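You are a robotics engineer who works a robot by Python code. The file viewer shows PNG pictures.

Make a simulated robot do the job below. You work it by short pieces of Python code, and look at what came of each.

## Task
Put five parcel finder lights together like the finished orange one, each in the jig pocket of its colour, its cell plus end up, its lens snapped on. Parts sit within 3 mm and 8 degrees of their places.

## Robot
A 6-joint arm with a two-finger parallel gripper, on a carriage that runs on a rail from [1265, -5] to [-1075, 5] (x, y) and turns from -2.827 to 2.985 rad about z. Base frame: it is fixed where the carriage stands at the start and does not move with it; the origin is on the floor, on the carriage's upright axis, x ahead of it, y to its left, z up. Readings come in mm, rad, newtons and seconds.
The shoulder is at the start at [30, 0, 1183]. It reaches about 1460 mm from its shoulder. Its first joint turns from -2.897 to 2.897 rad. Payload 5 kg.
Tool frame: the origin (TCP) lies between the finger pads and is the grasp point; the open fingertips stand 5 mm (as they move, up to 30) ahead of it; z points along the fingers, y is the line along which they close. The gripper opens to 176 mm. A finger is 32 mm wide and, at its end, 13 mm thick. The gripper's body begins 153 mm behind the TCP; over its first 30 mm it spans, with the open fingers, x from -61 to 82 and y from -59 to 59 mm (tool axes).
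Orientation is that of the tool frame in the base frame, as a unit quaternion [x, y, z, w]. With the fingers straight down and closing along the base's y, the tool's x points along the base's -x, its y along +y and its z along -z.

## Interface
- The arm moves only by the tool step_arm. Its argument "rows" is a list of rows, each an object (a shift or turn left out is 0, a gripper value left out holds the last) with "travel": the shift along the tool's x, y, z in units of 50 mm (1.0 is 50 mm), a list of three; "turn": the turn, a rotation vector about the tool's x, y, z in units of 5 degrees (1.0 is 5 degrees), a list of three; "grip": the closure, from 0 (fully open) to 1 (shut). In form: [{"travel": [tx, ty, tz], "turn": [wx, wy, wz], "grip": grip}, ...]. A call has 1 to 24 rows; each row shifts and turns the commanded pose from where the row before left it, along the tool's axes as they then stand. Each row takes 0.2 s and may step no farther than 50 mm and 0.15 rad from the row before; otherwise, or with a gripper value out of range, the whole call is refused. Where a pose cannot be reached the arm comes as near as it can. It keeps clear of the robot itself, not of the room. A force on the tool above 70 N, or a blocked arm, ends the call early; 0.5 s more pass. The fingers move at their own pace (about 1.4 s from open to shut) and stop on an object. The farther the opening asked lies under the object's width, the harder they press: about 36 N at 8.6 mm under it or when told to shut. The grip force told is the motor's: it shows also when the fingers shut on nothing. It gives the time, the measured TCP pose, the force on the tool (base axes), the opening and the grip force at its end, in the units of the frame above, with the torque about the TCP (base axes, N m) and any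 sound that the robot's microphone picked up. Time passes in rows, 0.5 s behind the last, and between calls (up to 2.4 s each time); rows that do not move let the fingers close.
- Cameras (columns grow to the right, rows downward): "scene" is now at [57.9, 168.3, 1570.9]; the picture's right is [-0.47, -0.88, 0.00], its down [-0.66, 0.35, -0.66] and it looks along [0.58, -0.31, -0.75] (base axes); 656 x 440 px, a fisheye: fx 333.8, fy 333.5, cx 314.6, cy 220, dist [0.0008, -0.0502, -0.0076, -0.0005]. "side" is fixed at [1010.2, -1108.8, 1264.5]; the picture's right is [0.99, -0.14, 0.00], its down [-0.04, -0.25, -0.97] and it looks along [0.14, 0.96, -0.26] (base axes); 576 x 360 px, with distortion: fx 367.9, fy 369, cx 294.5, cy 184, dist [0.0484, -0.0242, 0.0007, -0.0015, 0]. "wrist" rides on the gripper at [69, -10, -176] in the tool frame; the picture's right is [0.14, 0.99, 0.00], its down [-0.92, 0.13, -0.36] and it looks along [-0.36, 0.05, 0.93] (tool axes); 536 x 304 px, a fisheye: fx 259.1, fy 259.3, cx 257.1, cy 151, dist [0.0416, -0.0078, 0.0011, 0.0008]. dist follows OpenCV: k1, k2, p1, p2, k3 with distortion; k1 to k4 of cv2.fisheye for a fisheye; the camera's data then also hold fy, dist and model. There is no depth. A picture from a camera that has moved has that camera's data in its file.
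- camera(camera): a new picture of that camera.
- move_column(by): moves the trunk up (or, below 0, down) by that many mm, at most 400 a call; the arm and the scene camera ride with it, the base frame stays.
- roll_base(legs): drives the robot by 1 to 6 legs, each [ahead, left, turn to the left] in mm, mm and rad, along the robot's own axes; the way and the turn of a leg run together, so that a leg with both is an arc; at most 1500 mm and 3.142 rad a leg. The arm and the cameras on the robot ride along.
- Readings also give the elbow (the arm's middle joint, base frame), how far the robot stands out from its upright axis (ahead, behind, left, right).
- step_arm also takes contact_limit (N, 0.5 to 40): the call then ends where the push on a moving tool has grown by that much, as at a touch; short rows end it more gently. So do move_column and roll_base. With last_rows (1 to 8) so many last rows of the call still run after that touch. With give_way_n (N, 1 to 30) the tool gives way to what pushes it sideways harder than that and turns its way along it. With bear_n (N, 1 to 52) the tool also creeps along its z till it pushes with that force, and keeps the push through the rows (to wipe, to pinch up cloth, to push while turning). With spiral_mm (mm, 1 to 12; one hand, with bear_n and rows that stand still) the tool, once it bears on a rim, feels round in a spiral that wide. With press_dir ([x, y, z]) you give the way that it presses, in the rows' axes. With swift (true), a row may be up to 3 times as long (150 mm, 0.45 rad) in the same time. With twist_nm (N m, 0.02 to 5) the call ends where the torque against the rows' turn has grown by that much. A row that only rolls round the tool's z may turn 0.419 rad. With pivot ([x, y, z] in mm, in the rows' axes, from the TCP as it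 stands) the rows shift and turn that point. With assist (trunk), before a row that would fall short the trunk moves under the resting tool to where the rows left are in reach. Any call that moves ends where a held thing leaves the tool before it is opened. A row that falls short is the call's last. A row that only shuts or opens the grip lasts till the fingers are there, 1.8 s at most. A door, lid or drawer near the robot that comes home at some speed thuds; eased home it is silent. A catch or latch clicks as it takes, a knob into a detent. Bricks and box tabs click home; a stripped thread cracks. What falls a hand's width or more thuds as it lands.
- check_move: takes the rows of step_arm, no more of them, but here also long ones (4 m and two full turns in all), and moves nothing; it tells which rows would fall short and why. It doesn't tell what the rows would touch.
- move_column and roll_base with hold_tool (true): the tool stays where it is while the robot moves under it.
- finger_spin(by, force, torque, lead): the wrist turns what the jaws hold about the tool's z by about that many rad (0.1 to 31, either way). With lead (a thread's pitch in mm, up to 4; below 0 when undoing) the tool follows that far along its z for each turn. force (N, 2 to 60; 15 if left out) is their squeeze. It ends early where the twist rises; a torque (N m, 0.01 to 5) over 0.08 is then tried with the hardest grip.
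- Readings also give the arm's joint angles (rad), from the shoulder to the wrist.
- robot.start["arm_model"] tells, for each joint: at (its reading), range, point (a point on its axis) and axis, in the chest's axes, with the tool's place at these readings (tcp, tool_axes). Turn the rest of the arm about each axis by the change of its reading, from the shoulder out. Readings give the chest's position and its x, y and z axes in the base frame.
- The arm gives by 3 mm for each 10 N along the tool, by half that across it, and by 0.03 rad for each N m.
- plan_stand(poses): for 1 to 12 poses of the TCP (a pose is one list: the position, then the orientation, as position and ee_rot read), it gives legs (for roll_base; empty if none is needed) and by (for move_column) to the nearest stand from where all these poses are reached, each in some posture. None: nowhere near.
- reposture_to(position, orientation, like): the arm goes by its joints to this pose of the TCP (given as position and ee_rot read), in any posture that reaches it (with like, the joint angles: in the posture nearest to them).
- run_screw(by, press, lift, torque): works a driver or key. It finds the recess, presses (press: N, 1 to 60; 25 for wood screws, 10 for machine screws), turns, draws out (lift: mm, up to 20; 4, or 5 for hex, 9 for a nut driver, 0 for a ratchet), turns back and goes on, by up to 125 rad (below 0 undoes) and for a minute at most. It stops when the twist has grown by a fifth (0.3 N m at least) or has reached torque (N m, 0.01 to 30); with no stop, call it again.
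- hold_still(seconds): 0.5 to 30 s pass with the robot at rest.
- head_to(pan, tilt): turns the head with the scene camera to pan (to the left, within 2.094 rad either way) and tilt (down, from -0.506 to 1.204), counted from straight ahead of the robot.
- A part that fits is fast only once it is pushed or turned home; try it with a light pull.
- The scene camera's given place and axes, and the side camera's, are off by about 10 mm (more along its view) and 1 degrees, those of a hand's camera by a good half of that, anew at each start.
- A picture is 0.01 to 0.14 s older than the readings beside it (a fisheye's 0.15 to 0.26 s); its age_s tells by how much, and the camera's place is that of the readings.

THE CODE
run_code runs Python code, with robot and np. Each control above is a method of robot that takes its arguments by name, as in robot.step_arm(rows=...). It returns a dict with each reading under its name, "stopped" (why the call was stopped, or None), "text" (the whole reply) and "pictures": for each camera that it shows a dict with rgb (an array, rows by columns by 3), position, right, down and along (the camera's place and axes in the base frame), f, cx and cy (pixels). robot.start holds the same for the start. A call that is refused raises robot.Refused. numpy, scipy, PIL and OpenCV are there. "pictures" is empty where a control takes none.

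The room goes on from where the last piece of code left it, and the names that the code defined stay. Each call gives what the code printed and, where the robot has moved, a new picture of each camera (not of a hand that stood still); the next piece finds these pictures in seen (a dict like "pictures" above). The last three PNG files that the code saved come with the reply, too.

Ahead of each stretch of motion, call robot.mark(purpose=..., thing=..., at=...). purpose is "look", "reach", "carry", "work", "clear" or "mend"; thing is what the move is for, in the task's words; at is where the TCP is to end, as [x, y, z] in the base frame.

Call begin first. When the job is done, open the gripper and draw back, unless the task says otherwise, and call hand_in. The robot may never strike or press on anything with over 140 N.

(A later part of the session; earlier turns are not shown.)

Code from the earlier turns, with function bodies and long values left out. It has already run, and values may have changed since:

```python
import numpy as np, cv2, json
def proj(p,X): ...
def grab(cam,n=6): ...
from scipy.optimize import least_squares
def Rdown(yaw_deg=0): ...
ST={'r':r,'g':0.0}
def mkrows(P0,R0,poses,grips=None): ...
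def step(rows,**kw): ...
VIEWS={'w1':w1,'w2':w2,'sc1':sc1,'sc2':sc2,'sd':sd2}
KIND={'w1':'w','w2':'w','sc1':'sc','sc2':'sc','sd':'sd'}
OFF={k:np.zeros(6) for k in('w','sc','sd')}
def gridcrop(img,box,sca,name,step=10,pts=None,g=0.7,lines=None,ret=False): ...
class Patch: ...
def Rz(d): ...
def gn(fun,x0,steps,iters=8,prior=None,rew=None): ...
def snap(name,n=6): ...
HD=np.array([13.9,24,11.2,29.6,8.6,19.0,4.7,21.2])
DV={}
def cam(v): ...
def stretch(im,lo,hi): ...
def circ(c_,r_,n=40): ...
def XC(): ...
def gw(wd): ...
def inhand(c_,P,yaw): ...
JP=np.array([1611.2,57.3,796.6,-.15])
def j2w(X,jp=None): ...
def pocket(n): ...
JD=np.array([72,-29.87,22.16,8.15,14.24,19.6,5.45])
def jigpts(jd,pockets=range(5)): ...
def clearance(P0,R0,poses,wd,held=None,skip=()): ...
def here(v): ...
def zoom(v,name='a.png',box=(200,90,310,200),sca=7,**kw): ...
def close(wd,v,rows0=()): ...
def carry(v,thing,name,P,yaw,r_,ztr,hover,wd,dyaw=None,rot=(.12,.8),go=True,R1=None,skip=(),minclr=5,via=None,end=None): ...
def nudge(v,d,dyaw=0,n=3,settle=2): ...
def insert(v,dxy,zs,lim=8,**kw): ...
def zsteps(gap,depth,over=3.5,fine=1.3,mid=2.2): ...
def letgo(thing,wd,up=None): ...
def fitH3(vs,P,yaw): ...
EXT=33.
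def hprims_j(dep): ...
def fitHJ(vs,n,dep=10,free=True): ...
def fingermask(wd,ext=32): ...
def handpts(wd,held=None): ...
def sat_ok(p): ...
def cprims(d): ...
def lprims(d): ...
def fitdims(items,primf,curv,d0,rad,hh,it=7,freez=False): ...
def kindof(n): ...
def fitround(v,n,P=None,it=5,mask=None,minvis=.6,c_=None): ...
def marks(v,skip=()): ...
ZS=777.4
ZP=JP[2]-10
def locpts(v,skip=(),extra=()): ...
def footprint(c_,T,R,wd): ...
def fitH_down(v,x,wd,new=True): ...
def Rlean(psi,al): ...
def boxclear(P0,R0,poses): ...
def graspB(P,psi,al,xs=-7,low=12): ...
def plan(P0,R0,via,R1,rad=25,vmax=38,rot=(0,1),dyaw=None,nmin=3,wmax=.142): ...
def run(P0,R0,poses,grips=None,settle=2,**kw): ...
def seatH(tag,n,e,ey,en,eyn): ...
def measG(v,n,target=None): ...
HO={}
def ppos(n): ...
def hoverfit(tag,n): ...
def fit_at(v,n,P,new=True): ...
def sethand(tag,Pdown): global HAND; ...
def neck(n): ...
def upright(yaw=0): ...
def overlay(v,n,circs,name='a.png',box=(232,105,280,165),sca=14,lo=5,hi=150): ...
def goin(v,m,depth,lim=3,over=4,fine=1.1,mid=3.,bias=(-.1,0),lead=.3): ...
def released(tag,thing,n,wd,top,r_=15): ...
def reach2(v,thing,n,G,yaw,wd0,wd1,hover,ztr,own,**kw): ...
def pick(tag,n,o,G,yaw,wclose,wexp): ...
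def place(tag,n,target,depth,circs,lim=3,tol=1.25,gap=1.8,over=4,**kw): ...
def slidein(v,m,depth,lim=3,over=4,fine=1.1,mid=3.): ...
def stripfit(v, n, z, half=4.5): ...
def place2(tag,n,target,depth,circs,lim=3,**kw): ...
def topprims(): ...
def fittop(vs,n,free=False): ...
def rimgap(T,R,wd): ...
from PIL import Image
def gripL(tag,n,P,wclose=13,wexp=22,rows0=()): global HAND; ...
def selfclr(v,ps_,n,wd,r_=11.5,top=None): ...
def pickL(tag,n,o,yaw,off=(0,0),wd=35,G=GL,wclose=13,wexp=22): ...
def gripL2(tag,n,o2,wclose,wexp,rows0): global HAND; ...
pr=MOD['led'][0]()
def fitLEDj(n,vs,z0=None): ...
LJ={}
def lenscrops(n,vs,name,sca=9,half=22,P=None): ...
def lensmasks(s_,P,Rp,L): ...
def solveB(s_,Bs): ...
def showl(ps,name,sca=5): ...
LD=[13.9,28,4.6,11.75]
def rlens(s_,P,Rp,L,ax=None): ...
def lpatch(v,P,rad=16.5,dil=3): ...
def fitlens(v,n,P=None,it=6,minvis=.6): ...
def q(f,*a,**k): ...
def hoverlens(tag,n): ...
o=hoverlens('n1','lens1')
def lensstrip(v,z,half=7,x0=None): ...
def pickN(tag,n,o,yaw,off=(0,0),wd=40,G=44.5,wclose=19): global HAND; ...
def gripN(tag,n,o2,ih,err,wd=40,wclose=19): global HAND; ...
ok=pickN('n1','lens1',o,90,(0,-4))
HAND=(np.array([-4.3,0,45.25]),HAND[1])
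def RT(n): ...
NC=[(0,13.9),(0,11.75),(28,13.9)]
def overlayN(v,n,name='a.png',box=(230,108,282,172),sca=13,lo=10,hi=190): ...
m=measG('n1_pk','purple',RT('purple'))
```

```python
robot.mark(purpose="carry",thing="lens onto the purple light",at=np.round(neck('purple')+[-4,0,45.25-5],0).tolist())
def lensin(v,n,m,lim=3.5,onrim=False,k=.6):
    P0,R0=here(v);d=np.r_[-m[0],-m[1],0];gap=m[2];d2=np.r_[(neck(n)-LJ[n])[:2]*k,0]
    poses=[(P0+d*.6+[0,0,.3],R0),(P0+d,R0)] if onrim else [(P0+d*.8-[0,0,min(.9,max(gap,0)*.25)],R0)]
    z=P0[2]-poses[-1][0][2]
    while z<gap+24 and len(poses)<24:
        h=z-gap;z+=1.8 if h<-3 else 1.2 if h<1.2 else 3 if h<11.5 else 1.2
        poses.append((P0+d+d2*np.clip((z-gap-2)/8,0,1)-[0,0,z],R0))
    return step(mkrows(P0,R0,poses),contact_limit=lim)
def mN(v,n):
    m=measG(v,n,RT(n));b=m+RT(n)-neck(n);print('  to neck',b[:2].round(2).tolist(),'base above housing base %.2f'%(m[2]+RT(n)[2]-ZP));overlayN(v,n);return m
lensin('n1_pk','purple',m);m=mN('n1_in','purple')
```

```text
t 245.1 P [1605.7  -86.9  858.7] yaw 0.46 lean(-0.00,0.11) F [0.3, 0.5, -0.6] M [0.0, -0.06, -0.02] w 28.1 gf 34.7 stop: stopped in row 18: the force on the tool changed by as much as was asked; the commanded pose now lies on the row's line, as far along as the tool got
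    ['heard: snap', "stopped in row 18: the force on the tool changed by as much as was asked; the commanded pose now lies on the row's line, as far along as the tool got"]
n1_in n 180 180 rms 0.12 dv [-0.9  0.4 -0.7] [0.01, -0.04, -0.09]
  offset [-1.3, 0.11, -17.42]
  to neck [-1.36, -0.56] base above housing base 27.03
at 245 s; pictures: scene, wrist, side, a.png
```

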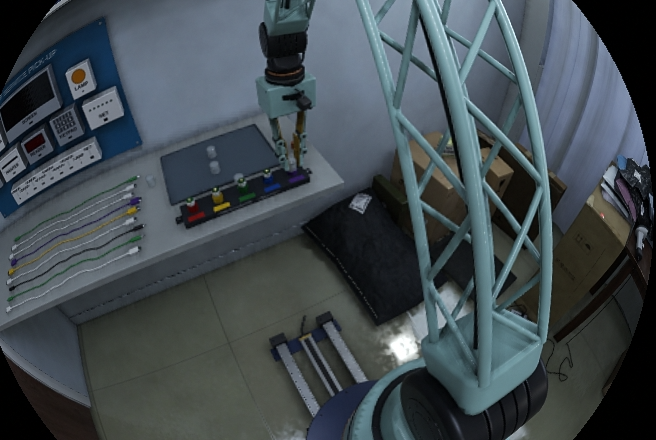

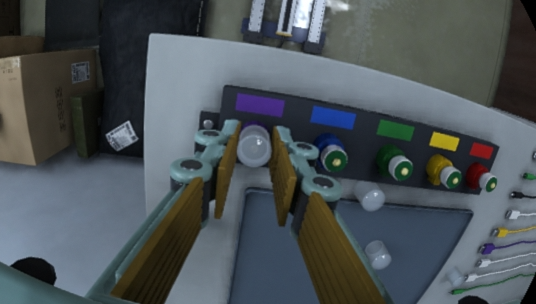

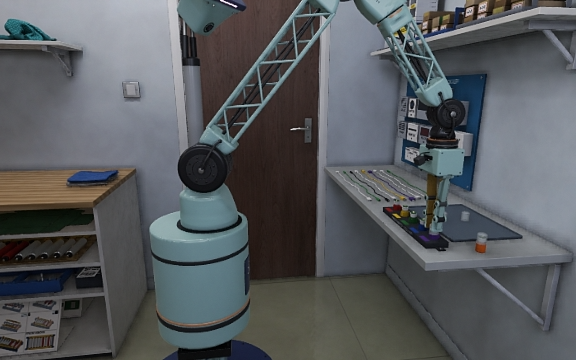

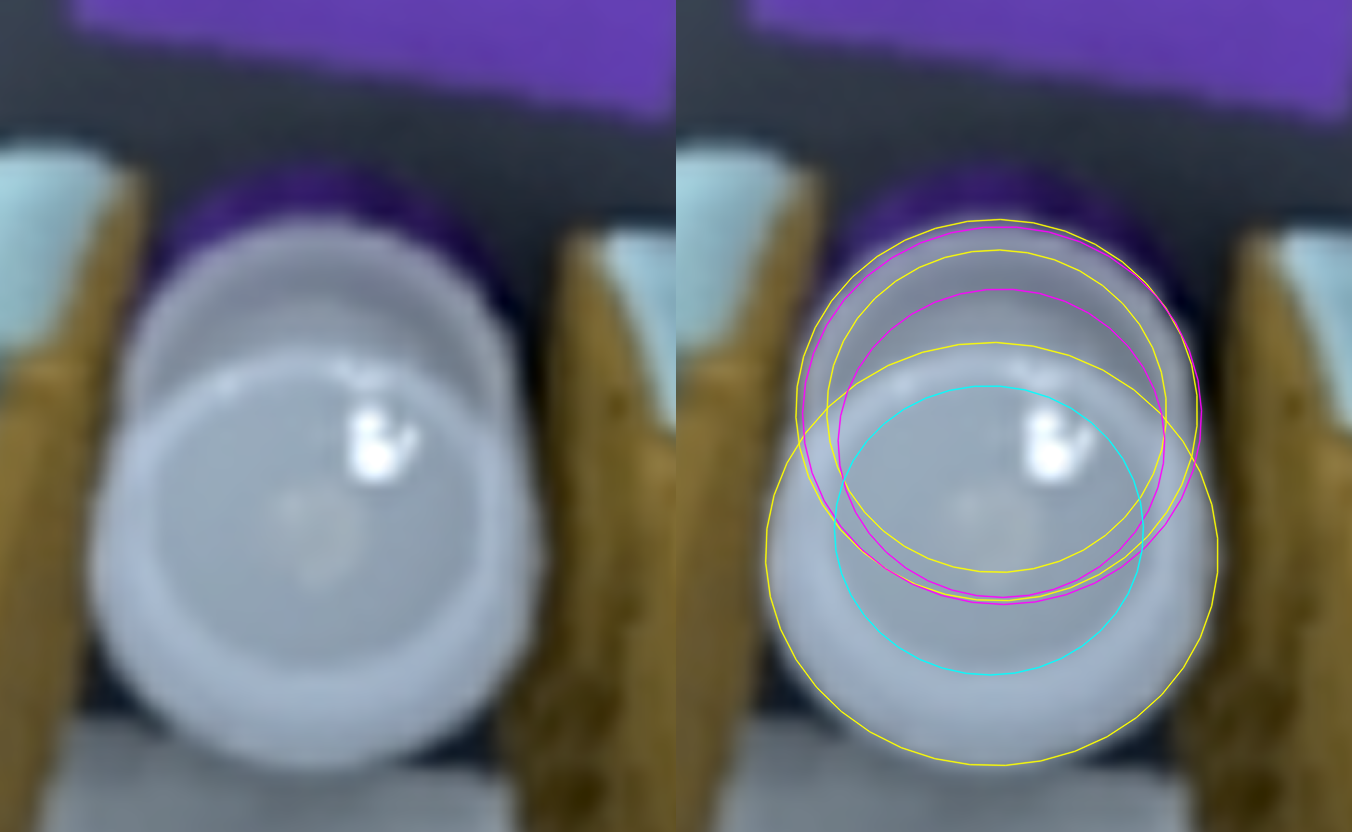

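```python
def sidesnap(name,n=24):
    for c_ in('side','scene'):
        p=grab(c_,n);VIEWS[name+'_'+c_]=p
sidesnap('n1_in')
def farcrop(v,P,half=16,sca=22,lo=10,hi=170):
    p=VIEWS[v];uv=proj(p,[P])[0] if False else FUV[v.split('_')[-1]](P)
    x0,y0=int(uv[0])-half,int(uv[1])-half
    return gridcrop(stretch(p['f32'],lo,hi),(x0,y0,x0+2*half,y0+2*half),sca,None,g=.8,ret=True)
print(OFF.keys()); print(KIND['sd'],KIND['sc2'])
KIND['n1_in_side']=KIND['sd'];KIND['n1_in_scene']=KIND['sc2']
FUV={'side':lambda P:proj(cam('n1_in_side'),[P])[0],'scene':lambda P:proj(cam('n1_in_scene'),[P])[0]}
Image.fromarray(np.hstack([farcrop('n1_in_side',neck('purple')),farcrop('n1_in_scene',neck('purple'))])).save('a.png')
```

```text
dict_keys(['w', 'sc', 'sd'])
sd sc
at 245 s; pictures: a.png
```

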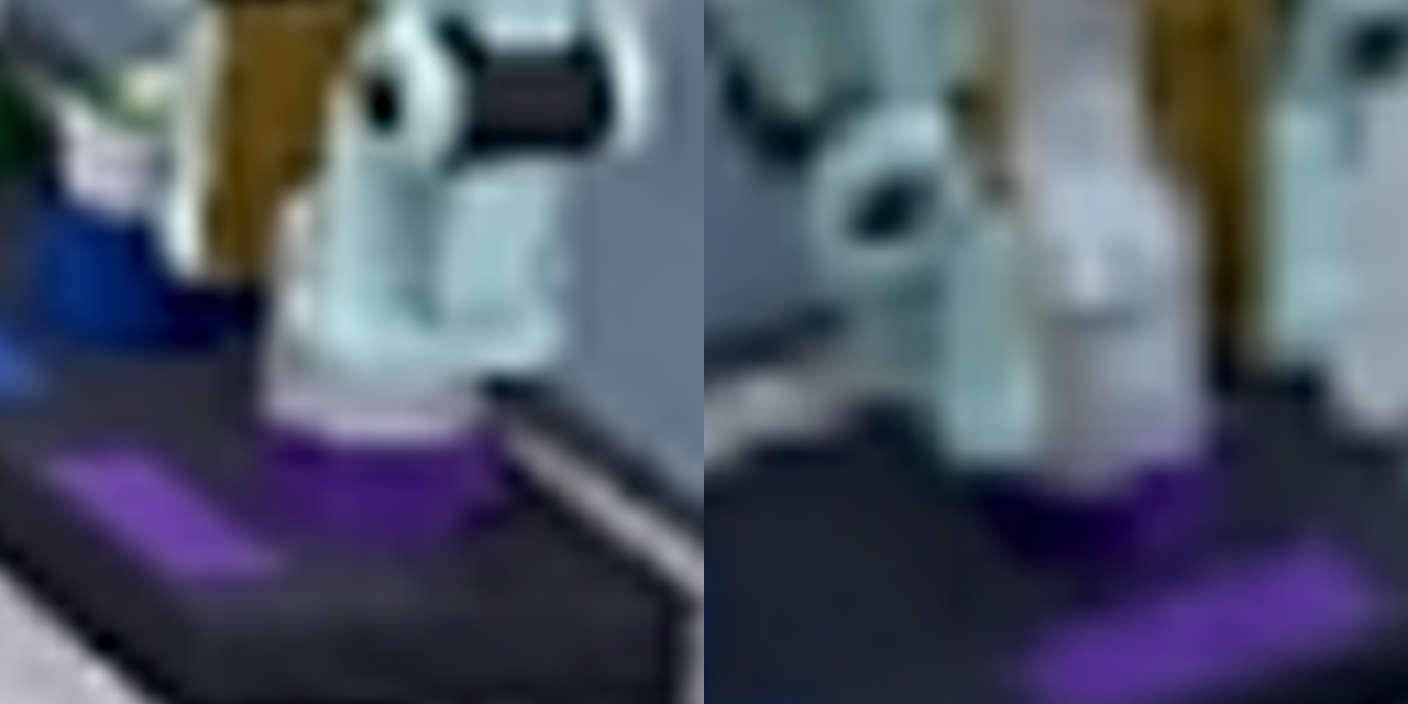

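```python
def press(v,n,m,extra=4.5,lim=30):
    P0,R0=here(v);b=m+RT(n)-neck(n);h=m[2]+RT(n)[2]-ZP-24;tot=max(h,0)+extra;d=np.r_[-b[:2]*.9,0]
    robot.mark(purpose="work",thing="press the %s light's lens home"%n,at=np.round(P0+d-[0,0,h],0).tolist())
    k=int(np.ceil(tot/1.6));poses=[(P0+d*min(1,(i+1)/2)-[0,0,tot*(i+1)/k],R0) for i in range(k)]
    return step(mkrows(P0,R0,poses)+[{'travel':[0,0,0]}]*2,contact_limit=lim)
press('n1_in','purple',m);m=mN('n1_pr','purple')
sidesnap('n1_pr');KIND['n1_pr_side']='sd';KIND['n1_pr_scene']='sc'
Image.fromarray(np.hstack([farcrop('n1_pr_side',neck('purple')),farcrop('n1_pr_scene',neck('purple'))])).save('b.png')
```

```text
t 246.6 P [1606.5  -86.2  857.9] yaw 0.46 lean(-0.00,0.11) F [-1.3, 0.0, 17.8] M [0.02, 0.03, 0.02] w 28.1 gf 34.8 stop: None
    ['mean force: [-1.45, -0.51, 18.09]']
n1_pr n 180 180 rms 0.12 dv [-0.7  0.2 -0.1] [0.0, 0.01, -0.02]
  offset [-0.81, 0.13, -17.69]
  to neck [-0.87, -0.55] base above housing base 26.76
at 247 s; pictures: scene, wrist, side, a.png, b.png
```

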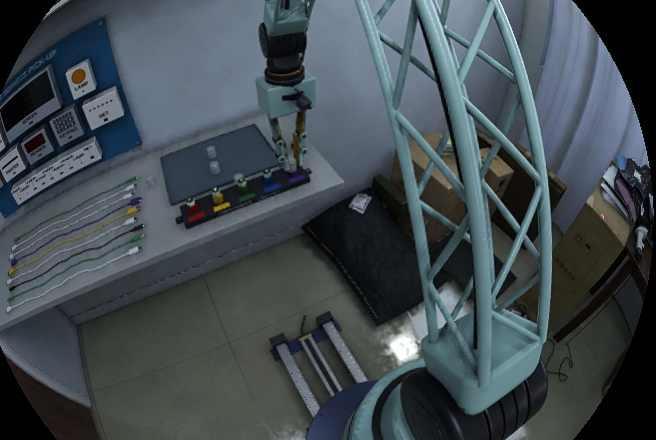

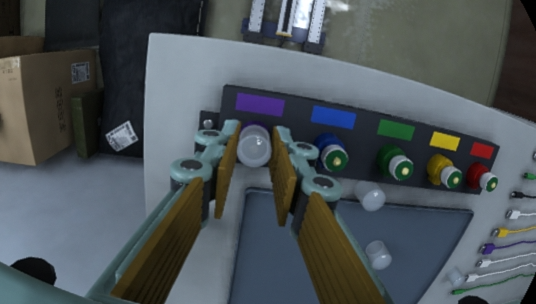

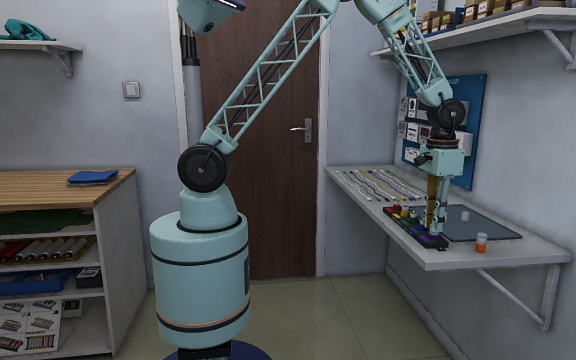

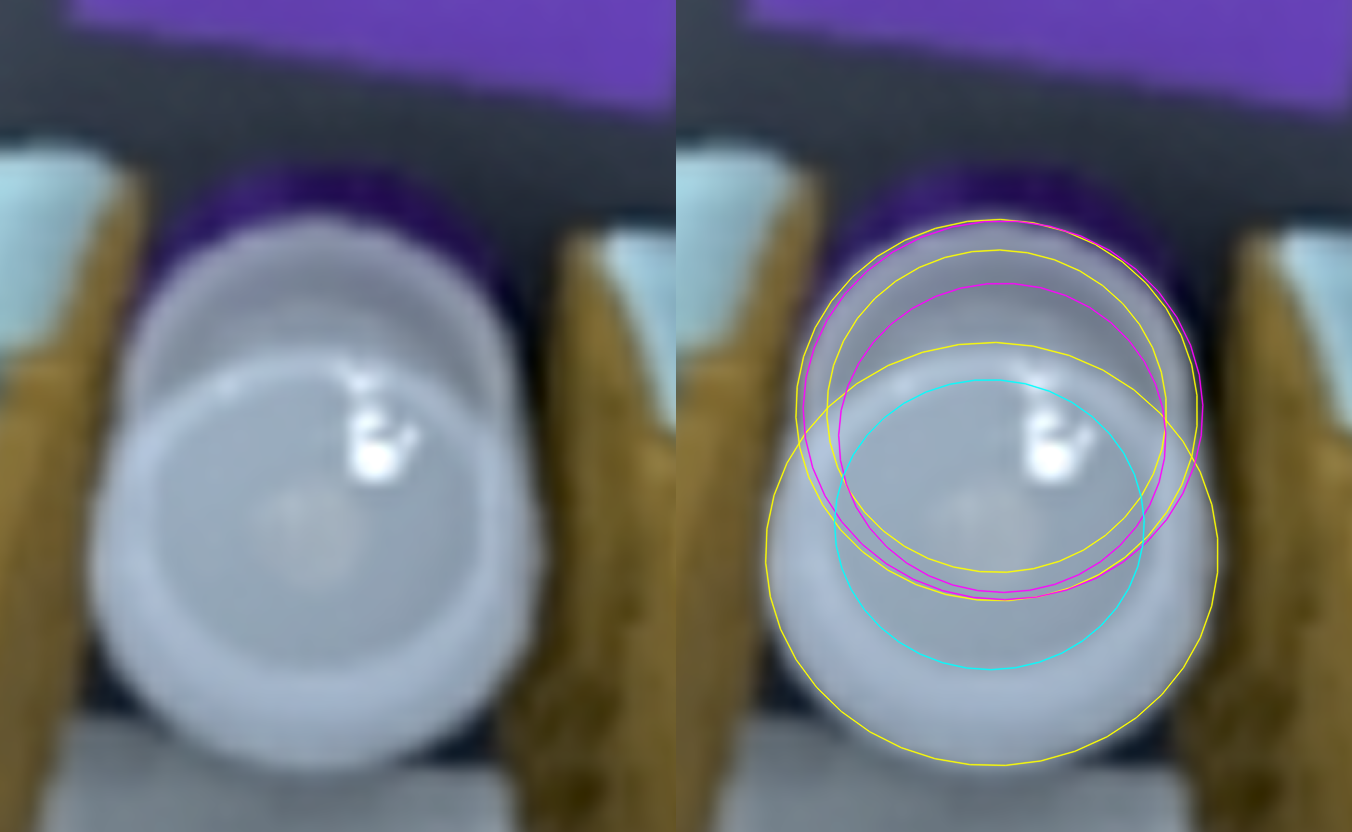

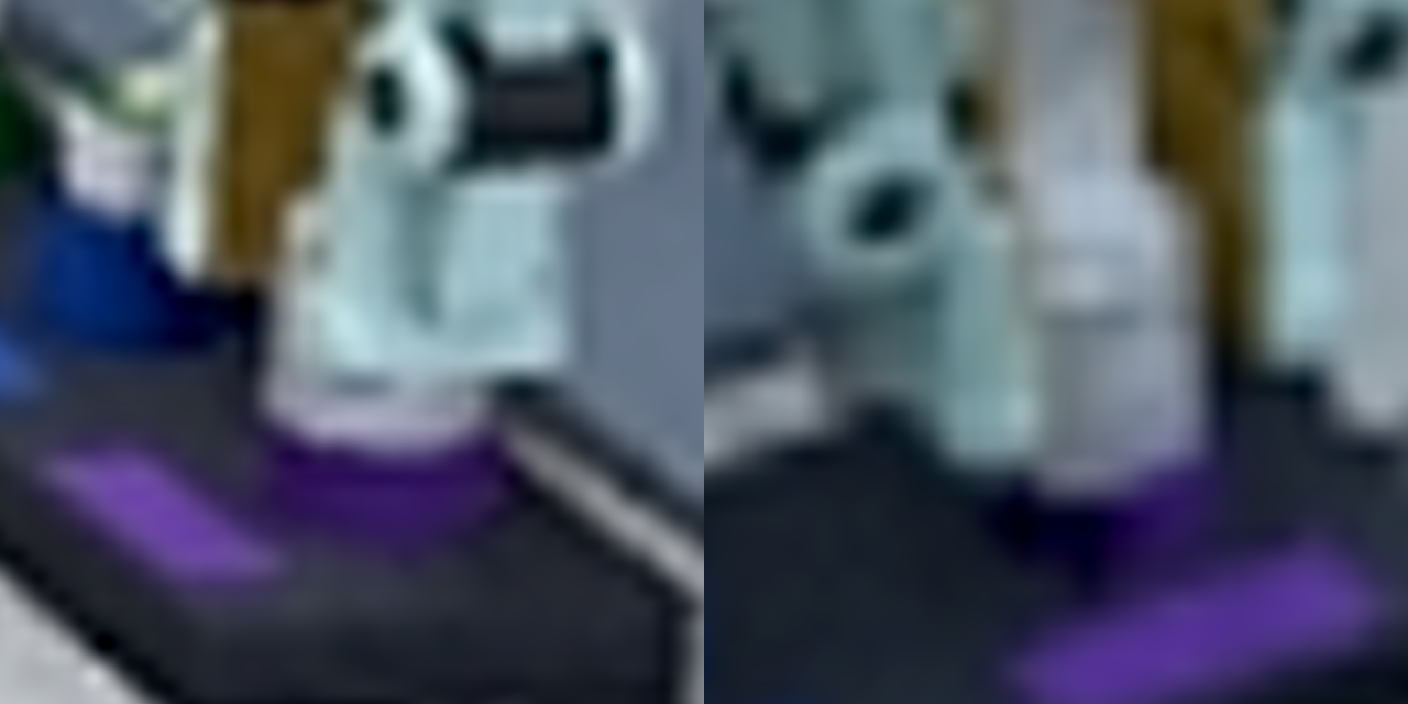

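```python
vsO=['l1_hover','l1_down','l1_grip','l2_in','l2_pk','l4_in2','l4_pk','l5_in','n1_hover','n1_down']
# LED of the sample, from jig-localised views and the top views
P=np.r_[1724.3,-157,ZS+34.3]
ps=[]
for v in vsO:
    p=Patch(cam(v),P+[0,0,12],10.5,2);g=p.img.mean(2);hi=g>np.percentile(g[p.m],88)+14;p.m&=~(cv2.dilate(hi.astype(np.uint8),np.ones((3,3)))>0);p.w=np.ones(p.m.sum());ps.append(p)
x,sg,rms=gn(lambda y:np.concatenate([p.render(y,np.eye(3),pr,{1},11) for p in ps]),P,[.3,.3,.5],7,rew=lambda:[p.reweight() for p in ps]);print(x,x[2]-ZS,sg,rms)
PO=np.r_[x[:2],ZS]
def ocrop(v,PO,zl,half=30,sca=8,zs=24):
    c_=cam(v);uv=proj(c_,[PO+[0,0,28]])[0];x0,y0=int(uv[0])-half,int(uv[1])-half;im=stretch(VIEWS[v]['f32'],20,200)
    ln=[(proj(c_,circ(PO+[0,0,z],r_)),col) for z,r_,col in[(0,14,(0,255,0)),(zl,13.9,(255,255,0)),(zl+28,13.9,(255,255,0)),(46.85,9.86,(0,255,255))]]
    return np.vstack([gridcrop(im,(x0,y0,x0+2*half,y0+2*half),sca,None,g=None,ret=True),gridcrop(im,(x0,y0,x0+2*half,y0+2*half),sca,None,g=None,ret=True,lines=ln)])
Image.fromarray(np.hstack([ocrop(v,PO,24) for v in['l1_hover','l2_in','l4_in2']])).save('a.png')
Image.fromarray(np.hstack([ocrop(v,PO,26.5) for v in['l1_hover','l2_in','l4_in2']])).save('b.png')
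print(HD)
```

```text
[1723.6 -157.1  812.9] 35.54040691734656 [0.  0.  0.1] 7.030357848944584
[13.9 24.  11.2 29.6  8.6 19.   4.7 21.2]
at 247 s; pictures: a.png, b.png
```

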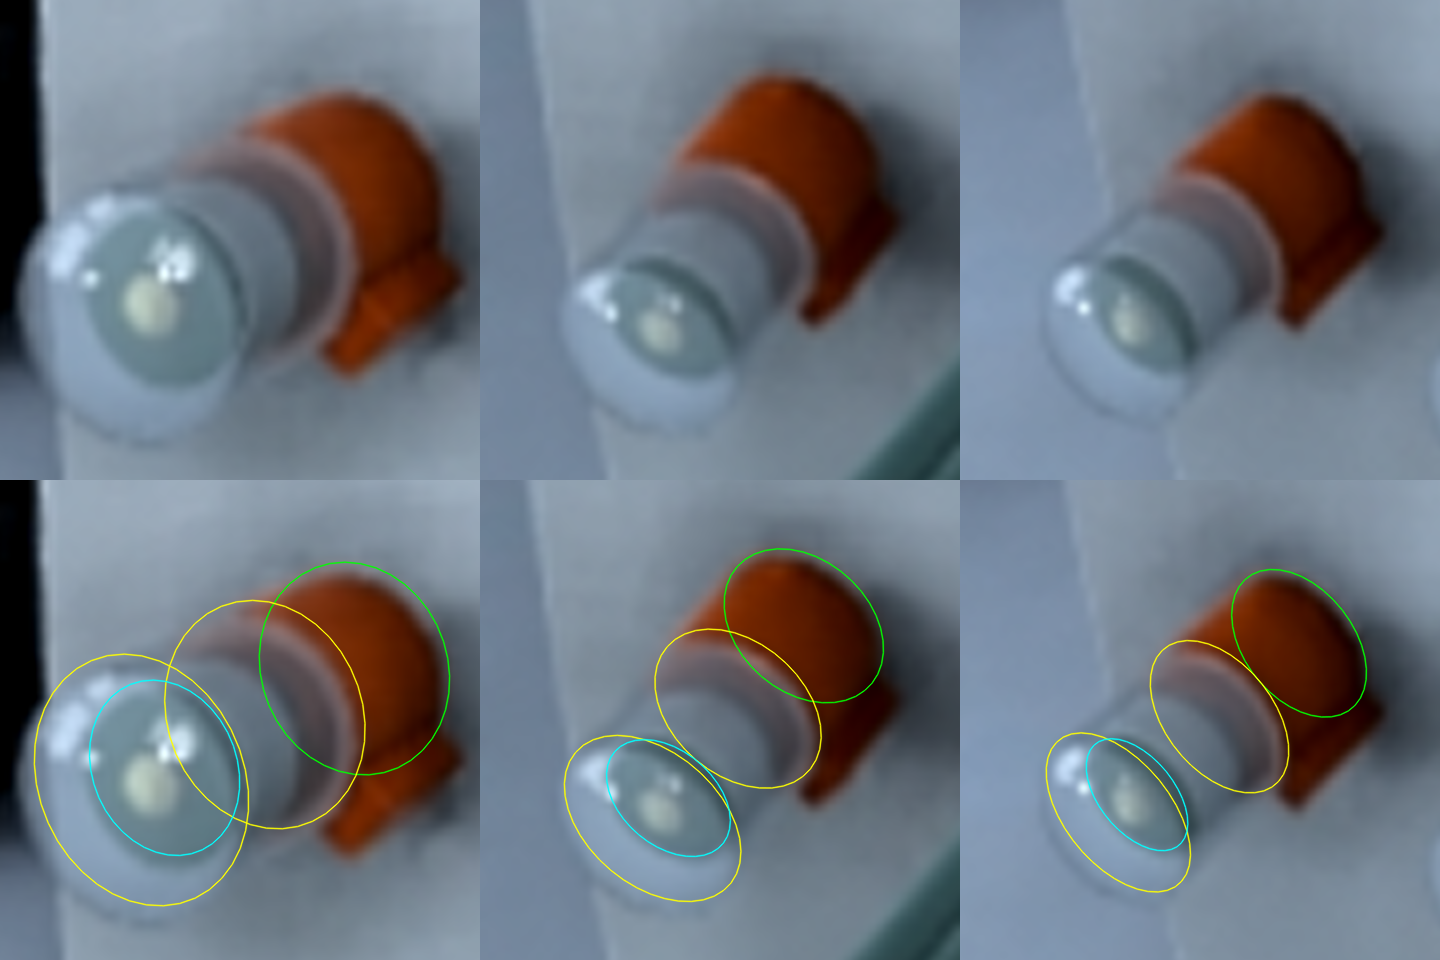

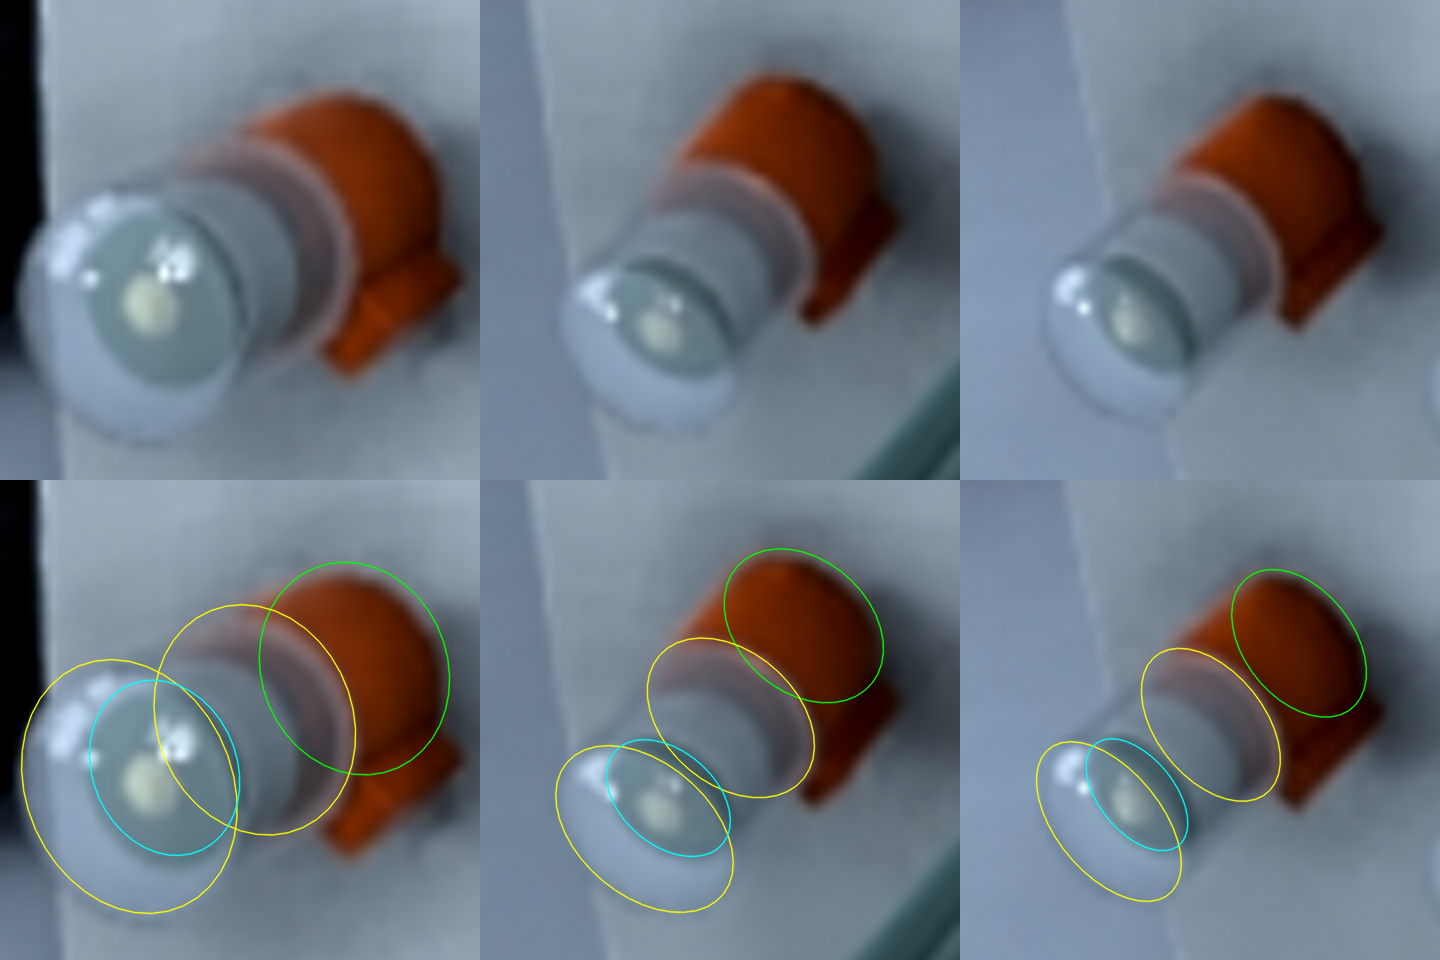

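```python
from scipy.ndimage import map_coordinates
def edgefit(c_,ch,fun,x0,sr=(2.5,1.5,1.2),prior=None):
    # fun(x)-> list of (pts3d, outward-ish 3d dir, sign)
    x=np.array(x0,float)
    for s in sr:
        G_=fun(x);Q=[];N=[];W=[]
        for X,Tn,sg in G_:
            uv=proj(c_,X);t=proj(c_,X+Tn*.3)-uv;t/=np.linalg.norm(t,axis=1)[:,None];n=np.c_[-t[:,1],t[:,0]]
            ss=np.arange(-s-.5,s+.51,.1);pp=uv[:,None]+ss[None,:,None]*n[:,None];pf=map_coordinates(ch,[pp[...,1],pp[...,0]],order=3)
            g=np.abs(pf[:,10:]-pf[:,:-10]);k=g.argmax(1);ok=(k>0)&(k<g.shape[1]-1)
            Q.append(uv+ss[5:-5][k][:,None]*n);N.append(n);W.append(ok*1.)
        Q,N,W=map(np.concatenate,(Q,N,W))
        o=least_squares(lambda y:((proj(c_,np.concatenate([g_[0] for g_ in fun(y)]))-Q)*N).sum(1)*W/.3,x,loss='cauchy');x=o.x
    return x,(o.fun*.3)[W>0].std(),Q[W>0]
def arc(c,z,r_,a0,a1,n=15):
    a=np.linspace(a0,a1,n);return np.c_[c[0]+r_*np.cos(a),c[1]+r_*np.sin(a),np.full(n,z)],np.c_[-np.sin(a),np.cos(a),0*a]
out=[]
for v in ['l1_hover','l1_down','l1_grip','l2_in','l2_pk','l2_rel','l4_in2','l4_pk','l5_in']:
    c_=cam(v);im=VIEWS[v]['f32'];ch=im[...,0]-im[...,2];a=np.arctan2(*(np.array(c_['position'])-PO)[1::-1])
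    def fun(y):
        c=y[:2];G_=[arc(c,ZS,13.9,a-.45,a+1.45)+(1,),arc(c,ZS+y[2],13.9,a-.45,a+1.1)+(1,)]
        s=c+13.9*np.array([np.cos(a+1.5),np.sin(a+1.5)]);G_.append((np.c_[np.tile(s,(8,1)),ZS+np.linspace(4,20,8)],np.tile([0,0,1.],(8,1)),1));return G_
    x,rms,Q=edgefit(c_,ch,fun,[1724.6,-157.5,24.5]);print(v,x.round(2).tolist(),'%.2f'%rms)
    uv=proj(c_,[PO+[0,0,20]])[0];x0,y0=int(uv[0])-25,int(uv[1])-25;out.append(gridcrop(stretch(im,20,200),(x0,y0,x0+50,y0+50),8,None,g=None,ret=True,pts=Q))
Image.fromarray(np.hstack(out[0:9:3])).save('a.png')
```

```text
l1_hover [1725.31, -158.31, 24.15] 0.21
l1_down [1725.98, -157.71, 24.45] 0.24
l1_grip [1724.39, -157.9, 24.41] 0.20
l2_in [1725.49, -158.24, 24.24] 0.21
l2_pk [1725.37, -158.27, 24.23] 0.22
l2_rel [1725.49, -158.22, 24.11] 0.19
l4_in2 [1725.24, -158.29, 23.93] 0.21
l4_pk [1725.29, -158.12, 24.17] 0.19
l5_in [1725.59, -158.49, 23.9] 0.17
at 247 s; pictures: a.png
```

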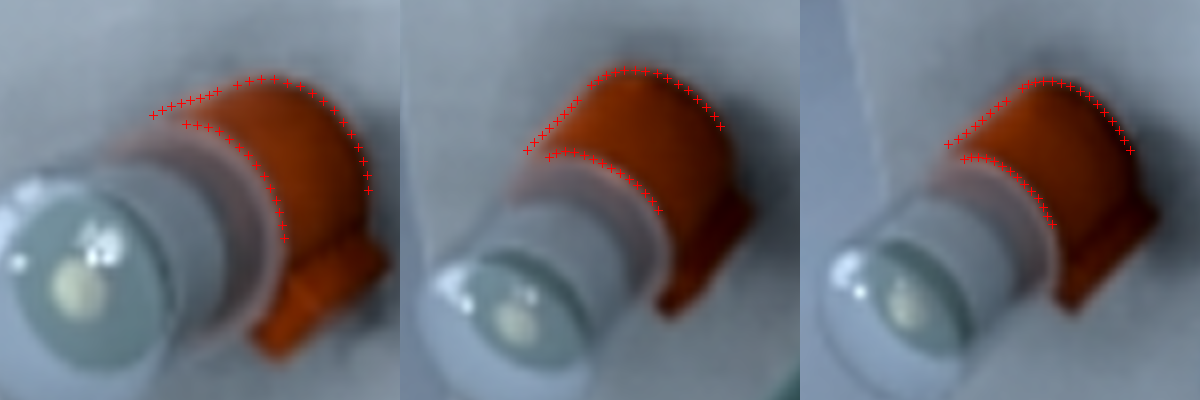

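```python
v='n1_pr_side';c_=cam(v);Pt,Rt=here('n1_pr');im=VIEWS[v]['f32']
X,Tn,kd=jigpts(JD,())
uv=proj(c_,[neck('purple')])[0];x0,y0=int(uv[0])-18,int(uv[1])-16
fing=[Pt+np.array([[sx*16,sy*y,EXT] for sx,y in[(-1,14),(1,14),(1,27),(-1,27),(-1,14)]])@Rt.T for sy in(-1,1)]
ln=[(proj(c_,f_),(255,0,0)) for f_ in fing]+[(proj(c_,circ(pocket('purple')+[0,0,z],14)),col) for z,col in[(0,(0,255,0)),(14.2,(255,255,0)),(16.8,(0,255,255))]]+[(proj(c_,circ(pocket('blue')+[0,0,z],14)),(255,255,0)) for z in(0,14)]
g=np.repeat(im@[.3,.59,.11],3).reshape(im.shape)
a=gridcrop(stretch(im,10,170),(x0,y0,x0+34,y0+30),22,None,g=.8,ret=True,lines=ln,pts=proj(c_,j2w(X)))
b=gridcrop(stretch(g,10,170),(x0,y0,x0+34,y0+30),22,None,g=.6,ret=True)
Image.fromarray(np.hstack([a,b])).save('a.png')
print(pocket('purple'),ZP)
# size of the lens in the hand
for v in['n1_grip','n1_pk','n1_in','n1_pr']:
    c2=XC();c2=dict(c2);ch=VIEWS[v]['f32'][...,2]
    def fun(y):
        return [arc(y[:2],y[2]-28,13.9,a0,a1,12)+(1,) for a0,a1 in[(1.2,2.0),(2.7,3.6),(-2.0,-1.2),(-.5,.5)]]
    x,rms,Q=edgefit(c2,ch,fun,[-4.3,0,45.25],sr=(1.5,1.2,1.2));print(v,x.round(2).tolist(),'%.2f'%rms)
```

```text
[1610.   -86.   795.4] 785.448592625117
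n1_grip [-4.83, 0.08, 46.02] 0.23
n1_pk [-4.96, 0.02, 46.63] 0.28
n1_in [-4.72, 0.03, 45.93] 0.22
n1_pr [-4.79, 0.03, 45.99] 0.22
at 247 s; pictures: a.png
```

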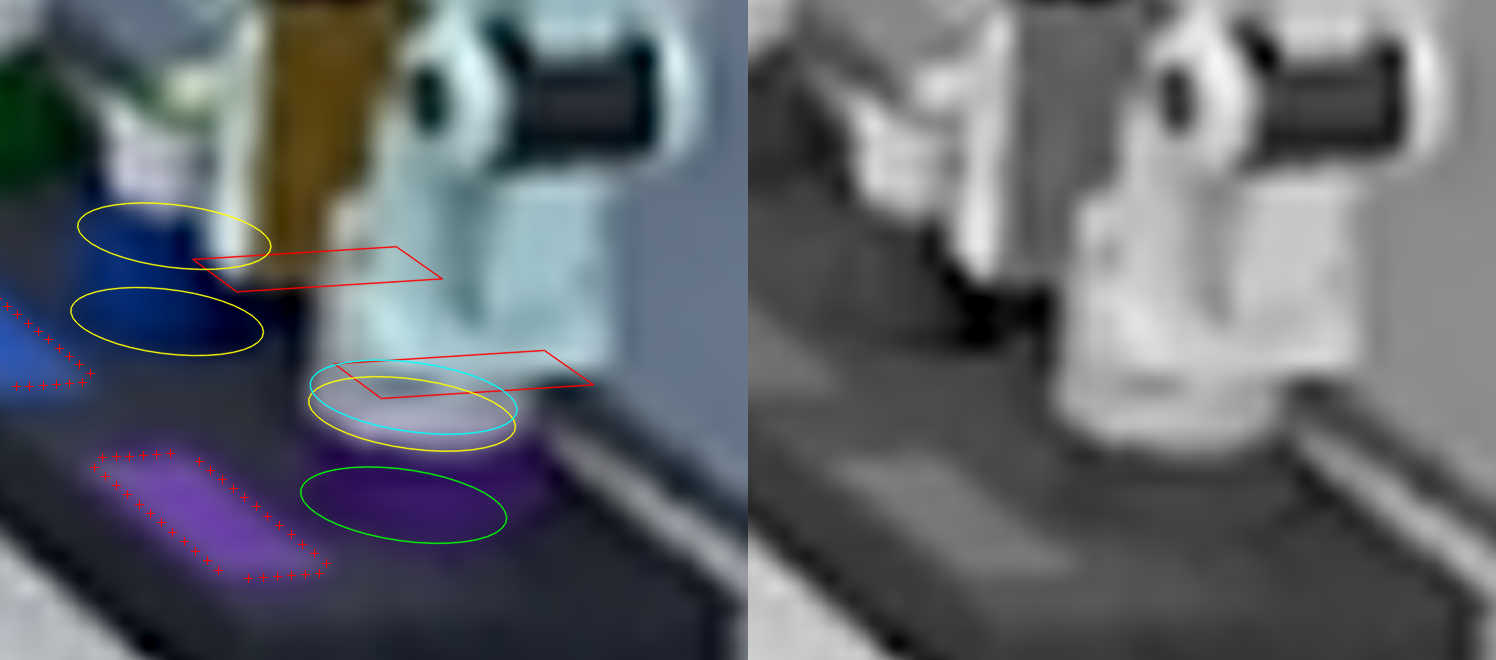

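```python
v='n1_pr_side';im=VIEWS[v]['f32'];Y=im@[.299,.587,.114]
DV.pop(v,None);c_=cam(v)
# local shift from the purple + blue labels (luminance edges)
Xw=j2w(X);Tw=Tn@Rz(JP[3]).T
for nm,yy in(('purple',-86),('blue',-14)):
    sel=(abs(Xw[:,1]-yy)<30)&(kd==0)
    x,rms,Q=edgefit(c_,Y,lambda y:[(Xw[sel]+[y[0],0,y[1]],Tw[sel],1)],[0,0],sr=(1.2,1.,1.));print(nm,'label shift x,z',x.round(2).tolist(),'%.2f'%rms,len(Q))
a=np.arctan2(*(np.array(c_['position'])-neck('purple'))[1::-1])
for vv_ in('n1_in_side','n1_pr_side'):
    Y_=VIEWS[vv_]['f32']@[.299,.587,.114]
    x,rms,Q=edgefit(c_,Y_,lambda y:[arc(np.array([1610,-86.]),ZP+y[0],13.9,a-.6,a+.6)+(1,)],[25.5],sr=(.9,.8,.8));print(vv_,'lens base',x,rms,len(Q))
x,rms,Q=edgefit(c_,Y,lambda y:[(Pt+np.c_[np.linspace(-12,12,10),np.full(10,-27),np.full(10,y[0])]@Rt.T,np.tile([1.,0,0],(10,1)),1)],[31],sr=(1,.8,.8));print('fingertip ext',x,rms,len(Q))
PO=np.array([1725.4,-158.25,ZS]);a=np.arctan2(*(np.array(c_['position'])-PO)[1::-1])
for z0 in(0,24.2):
    x,rms,Q=edgefit(c_,Y,lambda y:[arc(PO[:2],ZS+y[0],13.9,a-.6,a+.6)+(1,)],[z0],sr=(.9,.8,.8));print('sample',z0,x,rms,len(Q))
uv=proj(c_,[neck('purple')])[0].round().astype(int);print(Y[uv[1]-3:uv[1]+10,uv[0]-5:uv[0]+6].round().astype(int))
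```

```text
purple label shift x,z [-1.14, 0.0] 0.22 35
blue label shift x,z [0.26, -1.23] 0.20 35
n1_in_side lens base [25.2] 0.1166964320675766 15
n1_pr_side lens base [24.6] 0.10876859588090919 15
fingertip ext [30.6] 0.2002399562804531 10
sample 0 [-2.5] 0.10236422785275409 15
sample 24.2 [24.] 0.09977810082870192 15
[[ 12  54 103 116 140 129 115 102  81 104 102]
 [ 16  62 103 112 132 135 121 120 112 109 105]
 [ 19  62  92  99 110 123 118 118 116 115 113]
 [ 28  76  87  87  75  72  82 104  99  88  77]
 [ 29  72  92  95  99 101 102 100  91  85  81]
 [ 25  35  62  95  99 102 100  97  93  84  58]
 [ 30  23  22  35  35  48  58  57  54  39  28]
 [ 31  26  23  24  23  24  25  26  26  25  24]
 [ 28  23  24  26  28  29  29  29  27  28  28]
 [ 29  26  24  25  26  27  28  28  27  27  25]
 [ 41  34  31  31  29  28  28  27  27  24  22]
 [ 55  47  36  36  34  33  32  27  29  28  25]
 [ 39  37  36  37  35  35  35  32  30  29  27]]
at 247 s; pictures: none, as the robot has not moved
```

```python
HAND=(np.array([-4.75,0,46.0]),HAND[1])
m=q(measG,'n1_pr','purple',RT('purple'));print(m,m+RT('purple')-neck('purple'))
def pull(v,n,m,up=4.5):
    P0,R0=here(v);b=m+RT(n)-neck(n);tot=up+max(ST['r']['wrist_force'][2],0)*.3;d=np.r_[-b[:2]*.8,0]
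    robot.mark(purpose="work",thing="light pull to check the %s light's lens"%n,at=np.round(P0+d+[0,0,up],0).tolist())
    k=4;poses=[(P0+d*(i+1)/k+[0,0,tot*f_],R0) for i,f_ in enumerate([.25,.55,.83,1])]
    return step(mkrows(P0,R0,poses)+[{'travel':[0,0,0]}]*2)
pull('n1_pr','purple',m);m=mN('n1_pl','purple')
sidesnap('n1_pl');KIND['n1_pl_side']='sd';KIND['n1_pl_scene']='sc'
Image.fromarray(np.hstack([farcrop('n1_pr_side',neck('purple')),farcrop('n1_pl_side',neck('purple'))])).save('b.png')
```

```text
[ -0.4   0.1 -18.5] [-0.4 -0.5 -3.6]
t 248.0 P [1605.9  -86.4  862.7] yaw 0.46 lean(-0.00,0.11) F [-0.4, -0.3, 0.4] M [0.07, -0.04, -0.04] w 28.1 gf 34.7 stop: None
    ['mean force: [-0.33, 0.86, 0.1]']
n1_pl n 180 180 rms 0.11 dv [-0.4 -0.2 -0.7] [0.0, 0.0, 0.01]
  offset [0.38, 0.05, -13.93]
  to neck [0.32, -0.63] base above housing base 30.52
at 248 s; pictures: scene, wrist, side, a.png, b.png
```

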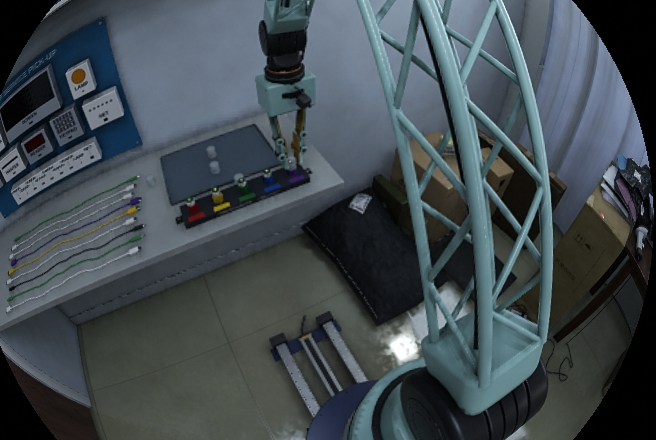

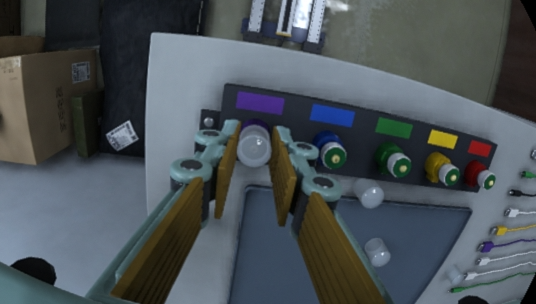

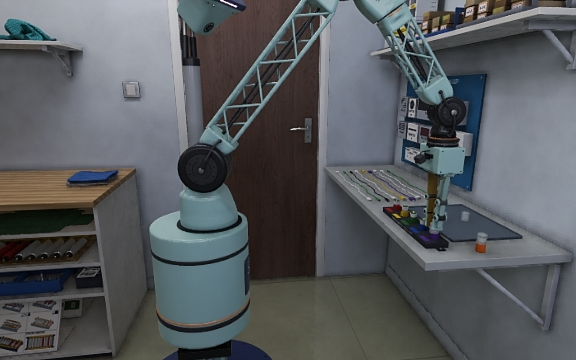

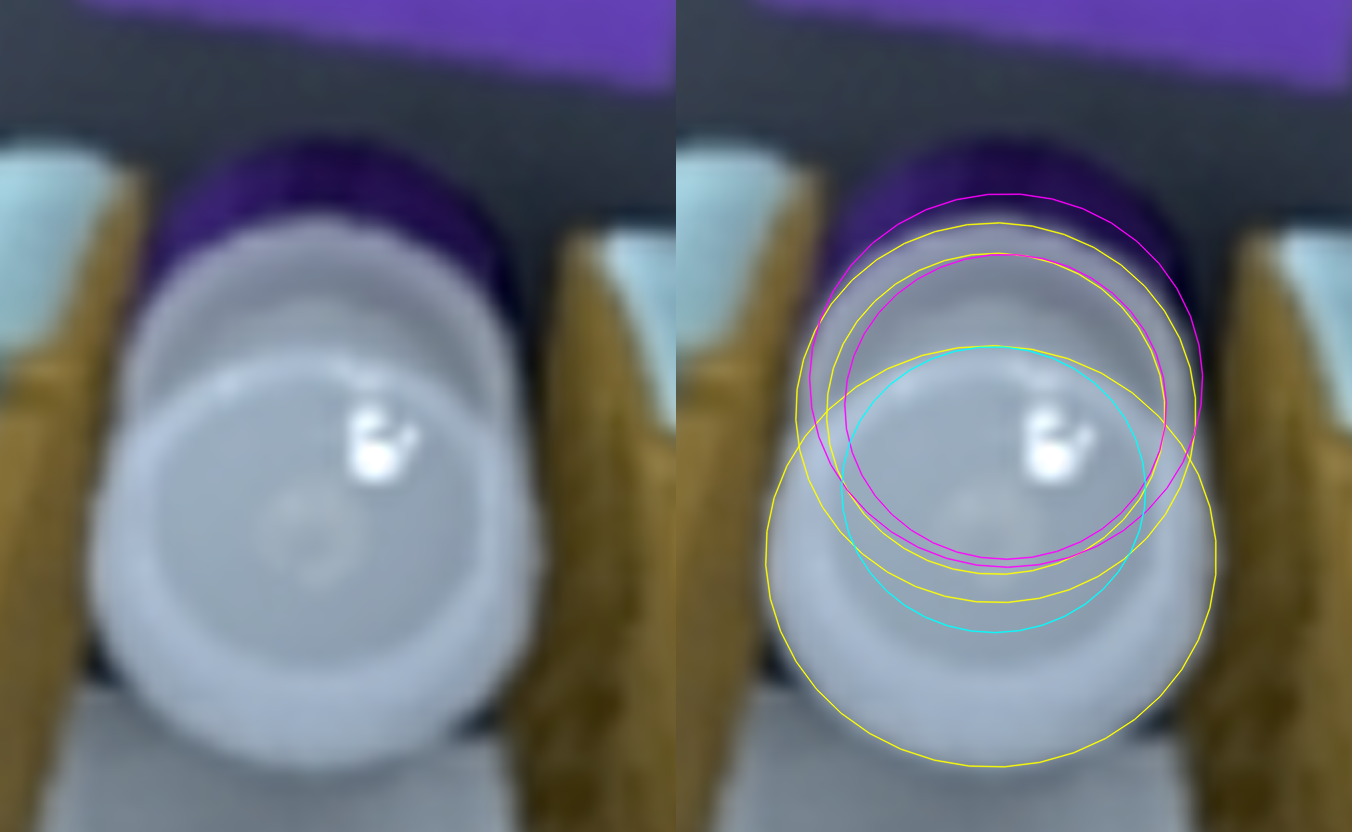

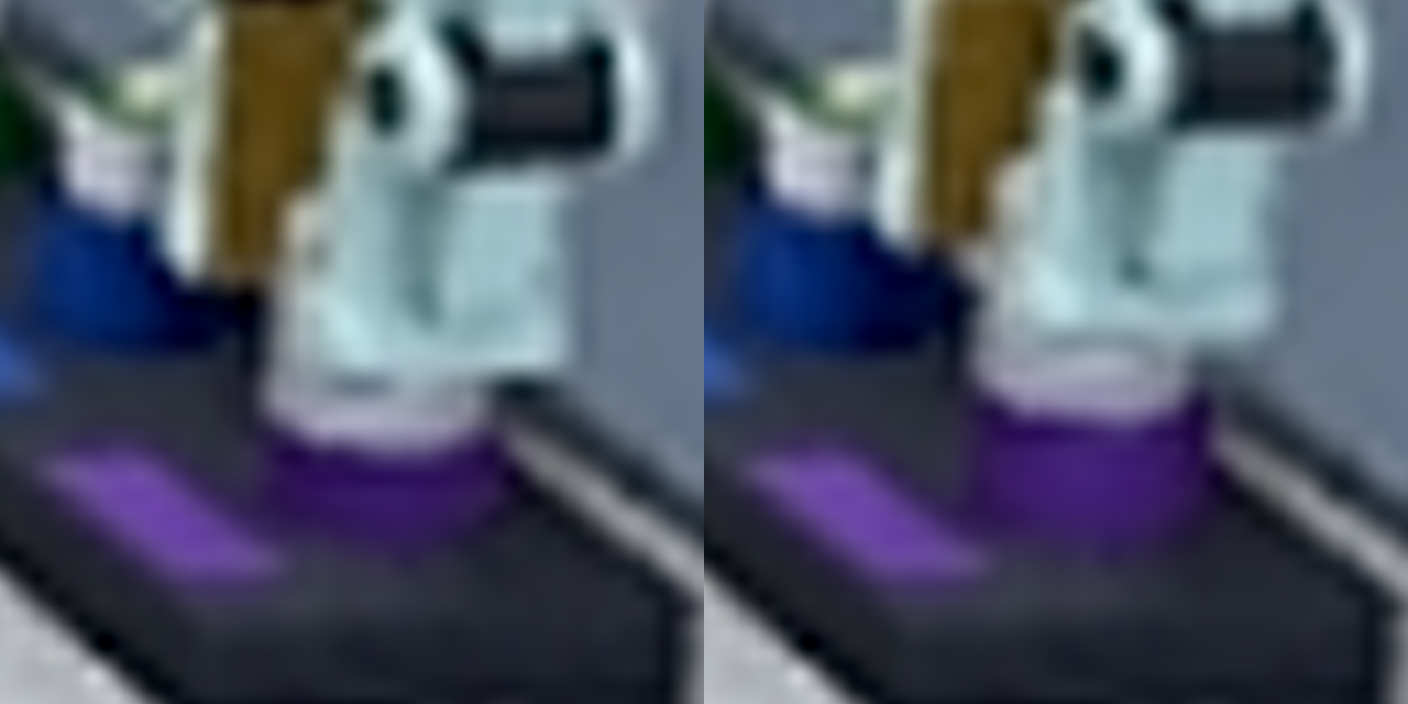

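```python
def setback(v,n,m,lim=5):
    P0,R0=here(v);b=m+RT(n)-neck(n);h=m[2]+RT(n)[2]-ZP-24.5;d=np.r_[-b[:2]*.7,0]
    robot.mark(purpose="carry",thing="%s light back down in its pocket"%n,at=np.round(P0+d-[0,0,h],0).tolist())
    k=int(np.ceil((h+5)/1.5));poses=[(P0+d*min(1,(i+1)/3)-[0,0,1.5*(i+1)],R0) for i in range(k)]
    return step(mkrows(P0,R0,poses),contact_limit=lim)
setback('n1_pl','purple',m);m=mN('n1_sb','purple')
if m[2]+RT('purple')[2]-ZP<27.5:
    released('n1',"lens on the purple light",'purple',41,ZP+57);zoom('n1_rel','b.png',box=(215,100,300,185),sca=9)
```

```text
t 249.4 P [1606.7  -86.5  858.3] yaw 0.46 lean(-0.00,0.11) F [0.8, 0.6, -0.2] M [0.01, 0.0, -0.02] w 28.1 gf 35.1 stop: stopped in row 4: the force on the tool changed by as much as was asked; the commanded pose now lies on the row's line, as far along as the tool got
    ["stopped in row 4: the force on the tool changed by as much as was asked; the commanded pose now lies on the row's line, as far along as the tool got"]
n1_sb n 180 180 rms 0.12 dv [ 0.2  0.4 -0.9] [0.0, -0.01, -0.01]
  offset [0.22, 0.13, -18.24]
  to neck [0.15, -0.55] base above housing base 26.21
t 249.9 P [1606.7  -86.5  858.3] yaw 0.46 lean(-0.00,0.11) F [-0.2, 0.7, -0.7] M [-0.03, 0.04, 0.02] w 40.9 gf 0.2 stop: None
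    ['mean force: [0.07, -0.11, 0.1]']
n1_rel n 180 180 rms 0.12 dv [ 0.2  0.4 -0.9] [0.0, -0.01, -0.02]
at 250 s; pictures: scene, wrist, side, a.png, b.png
```

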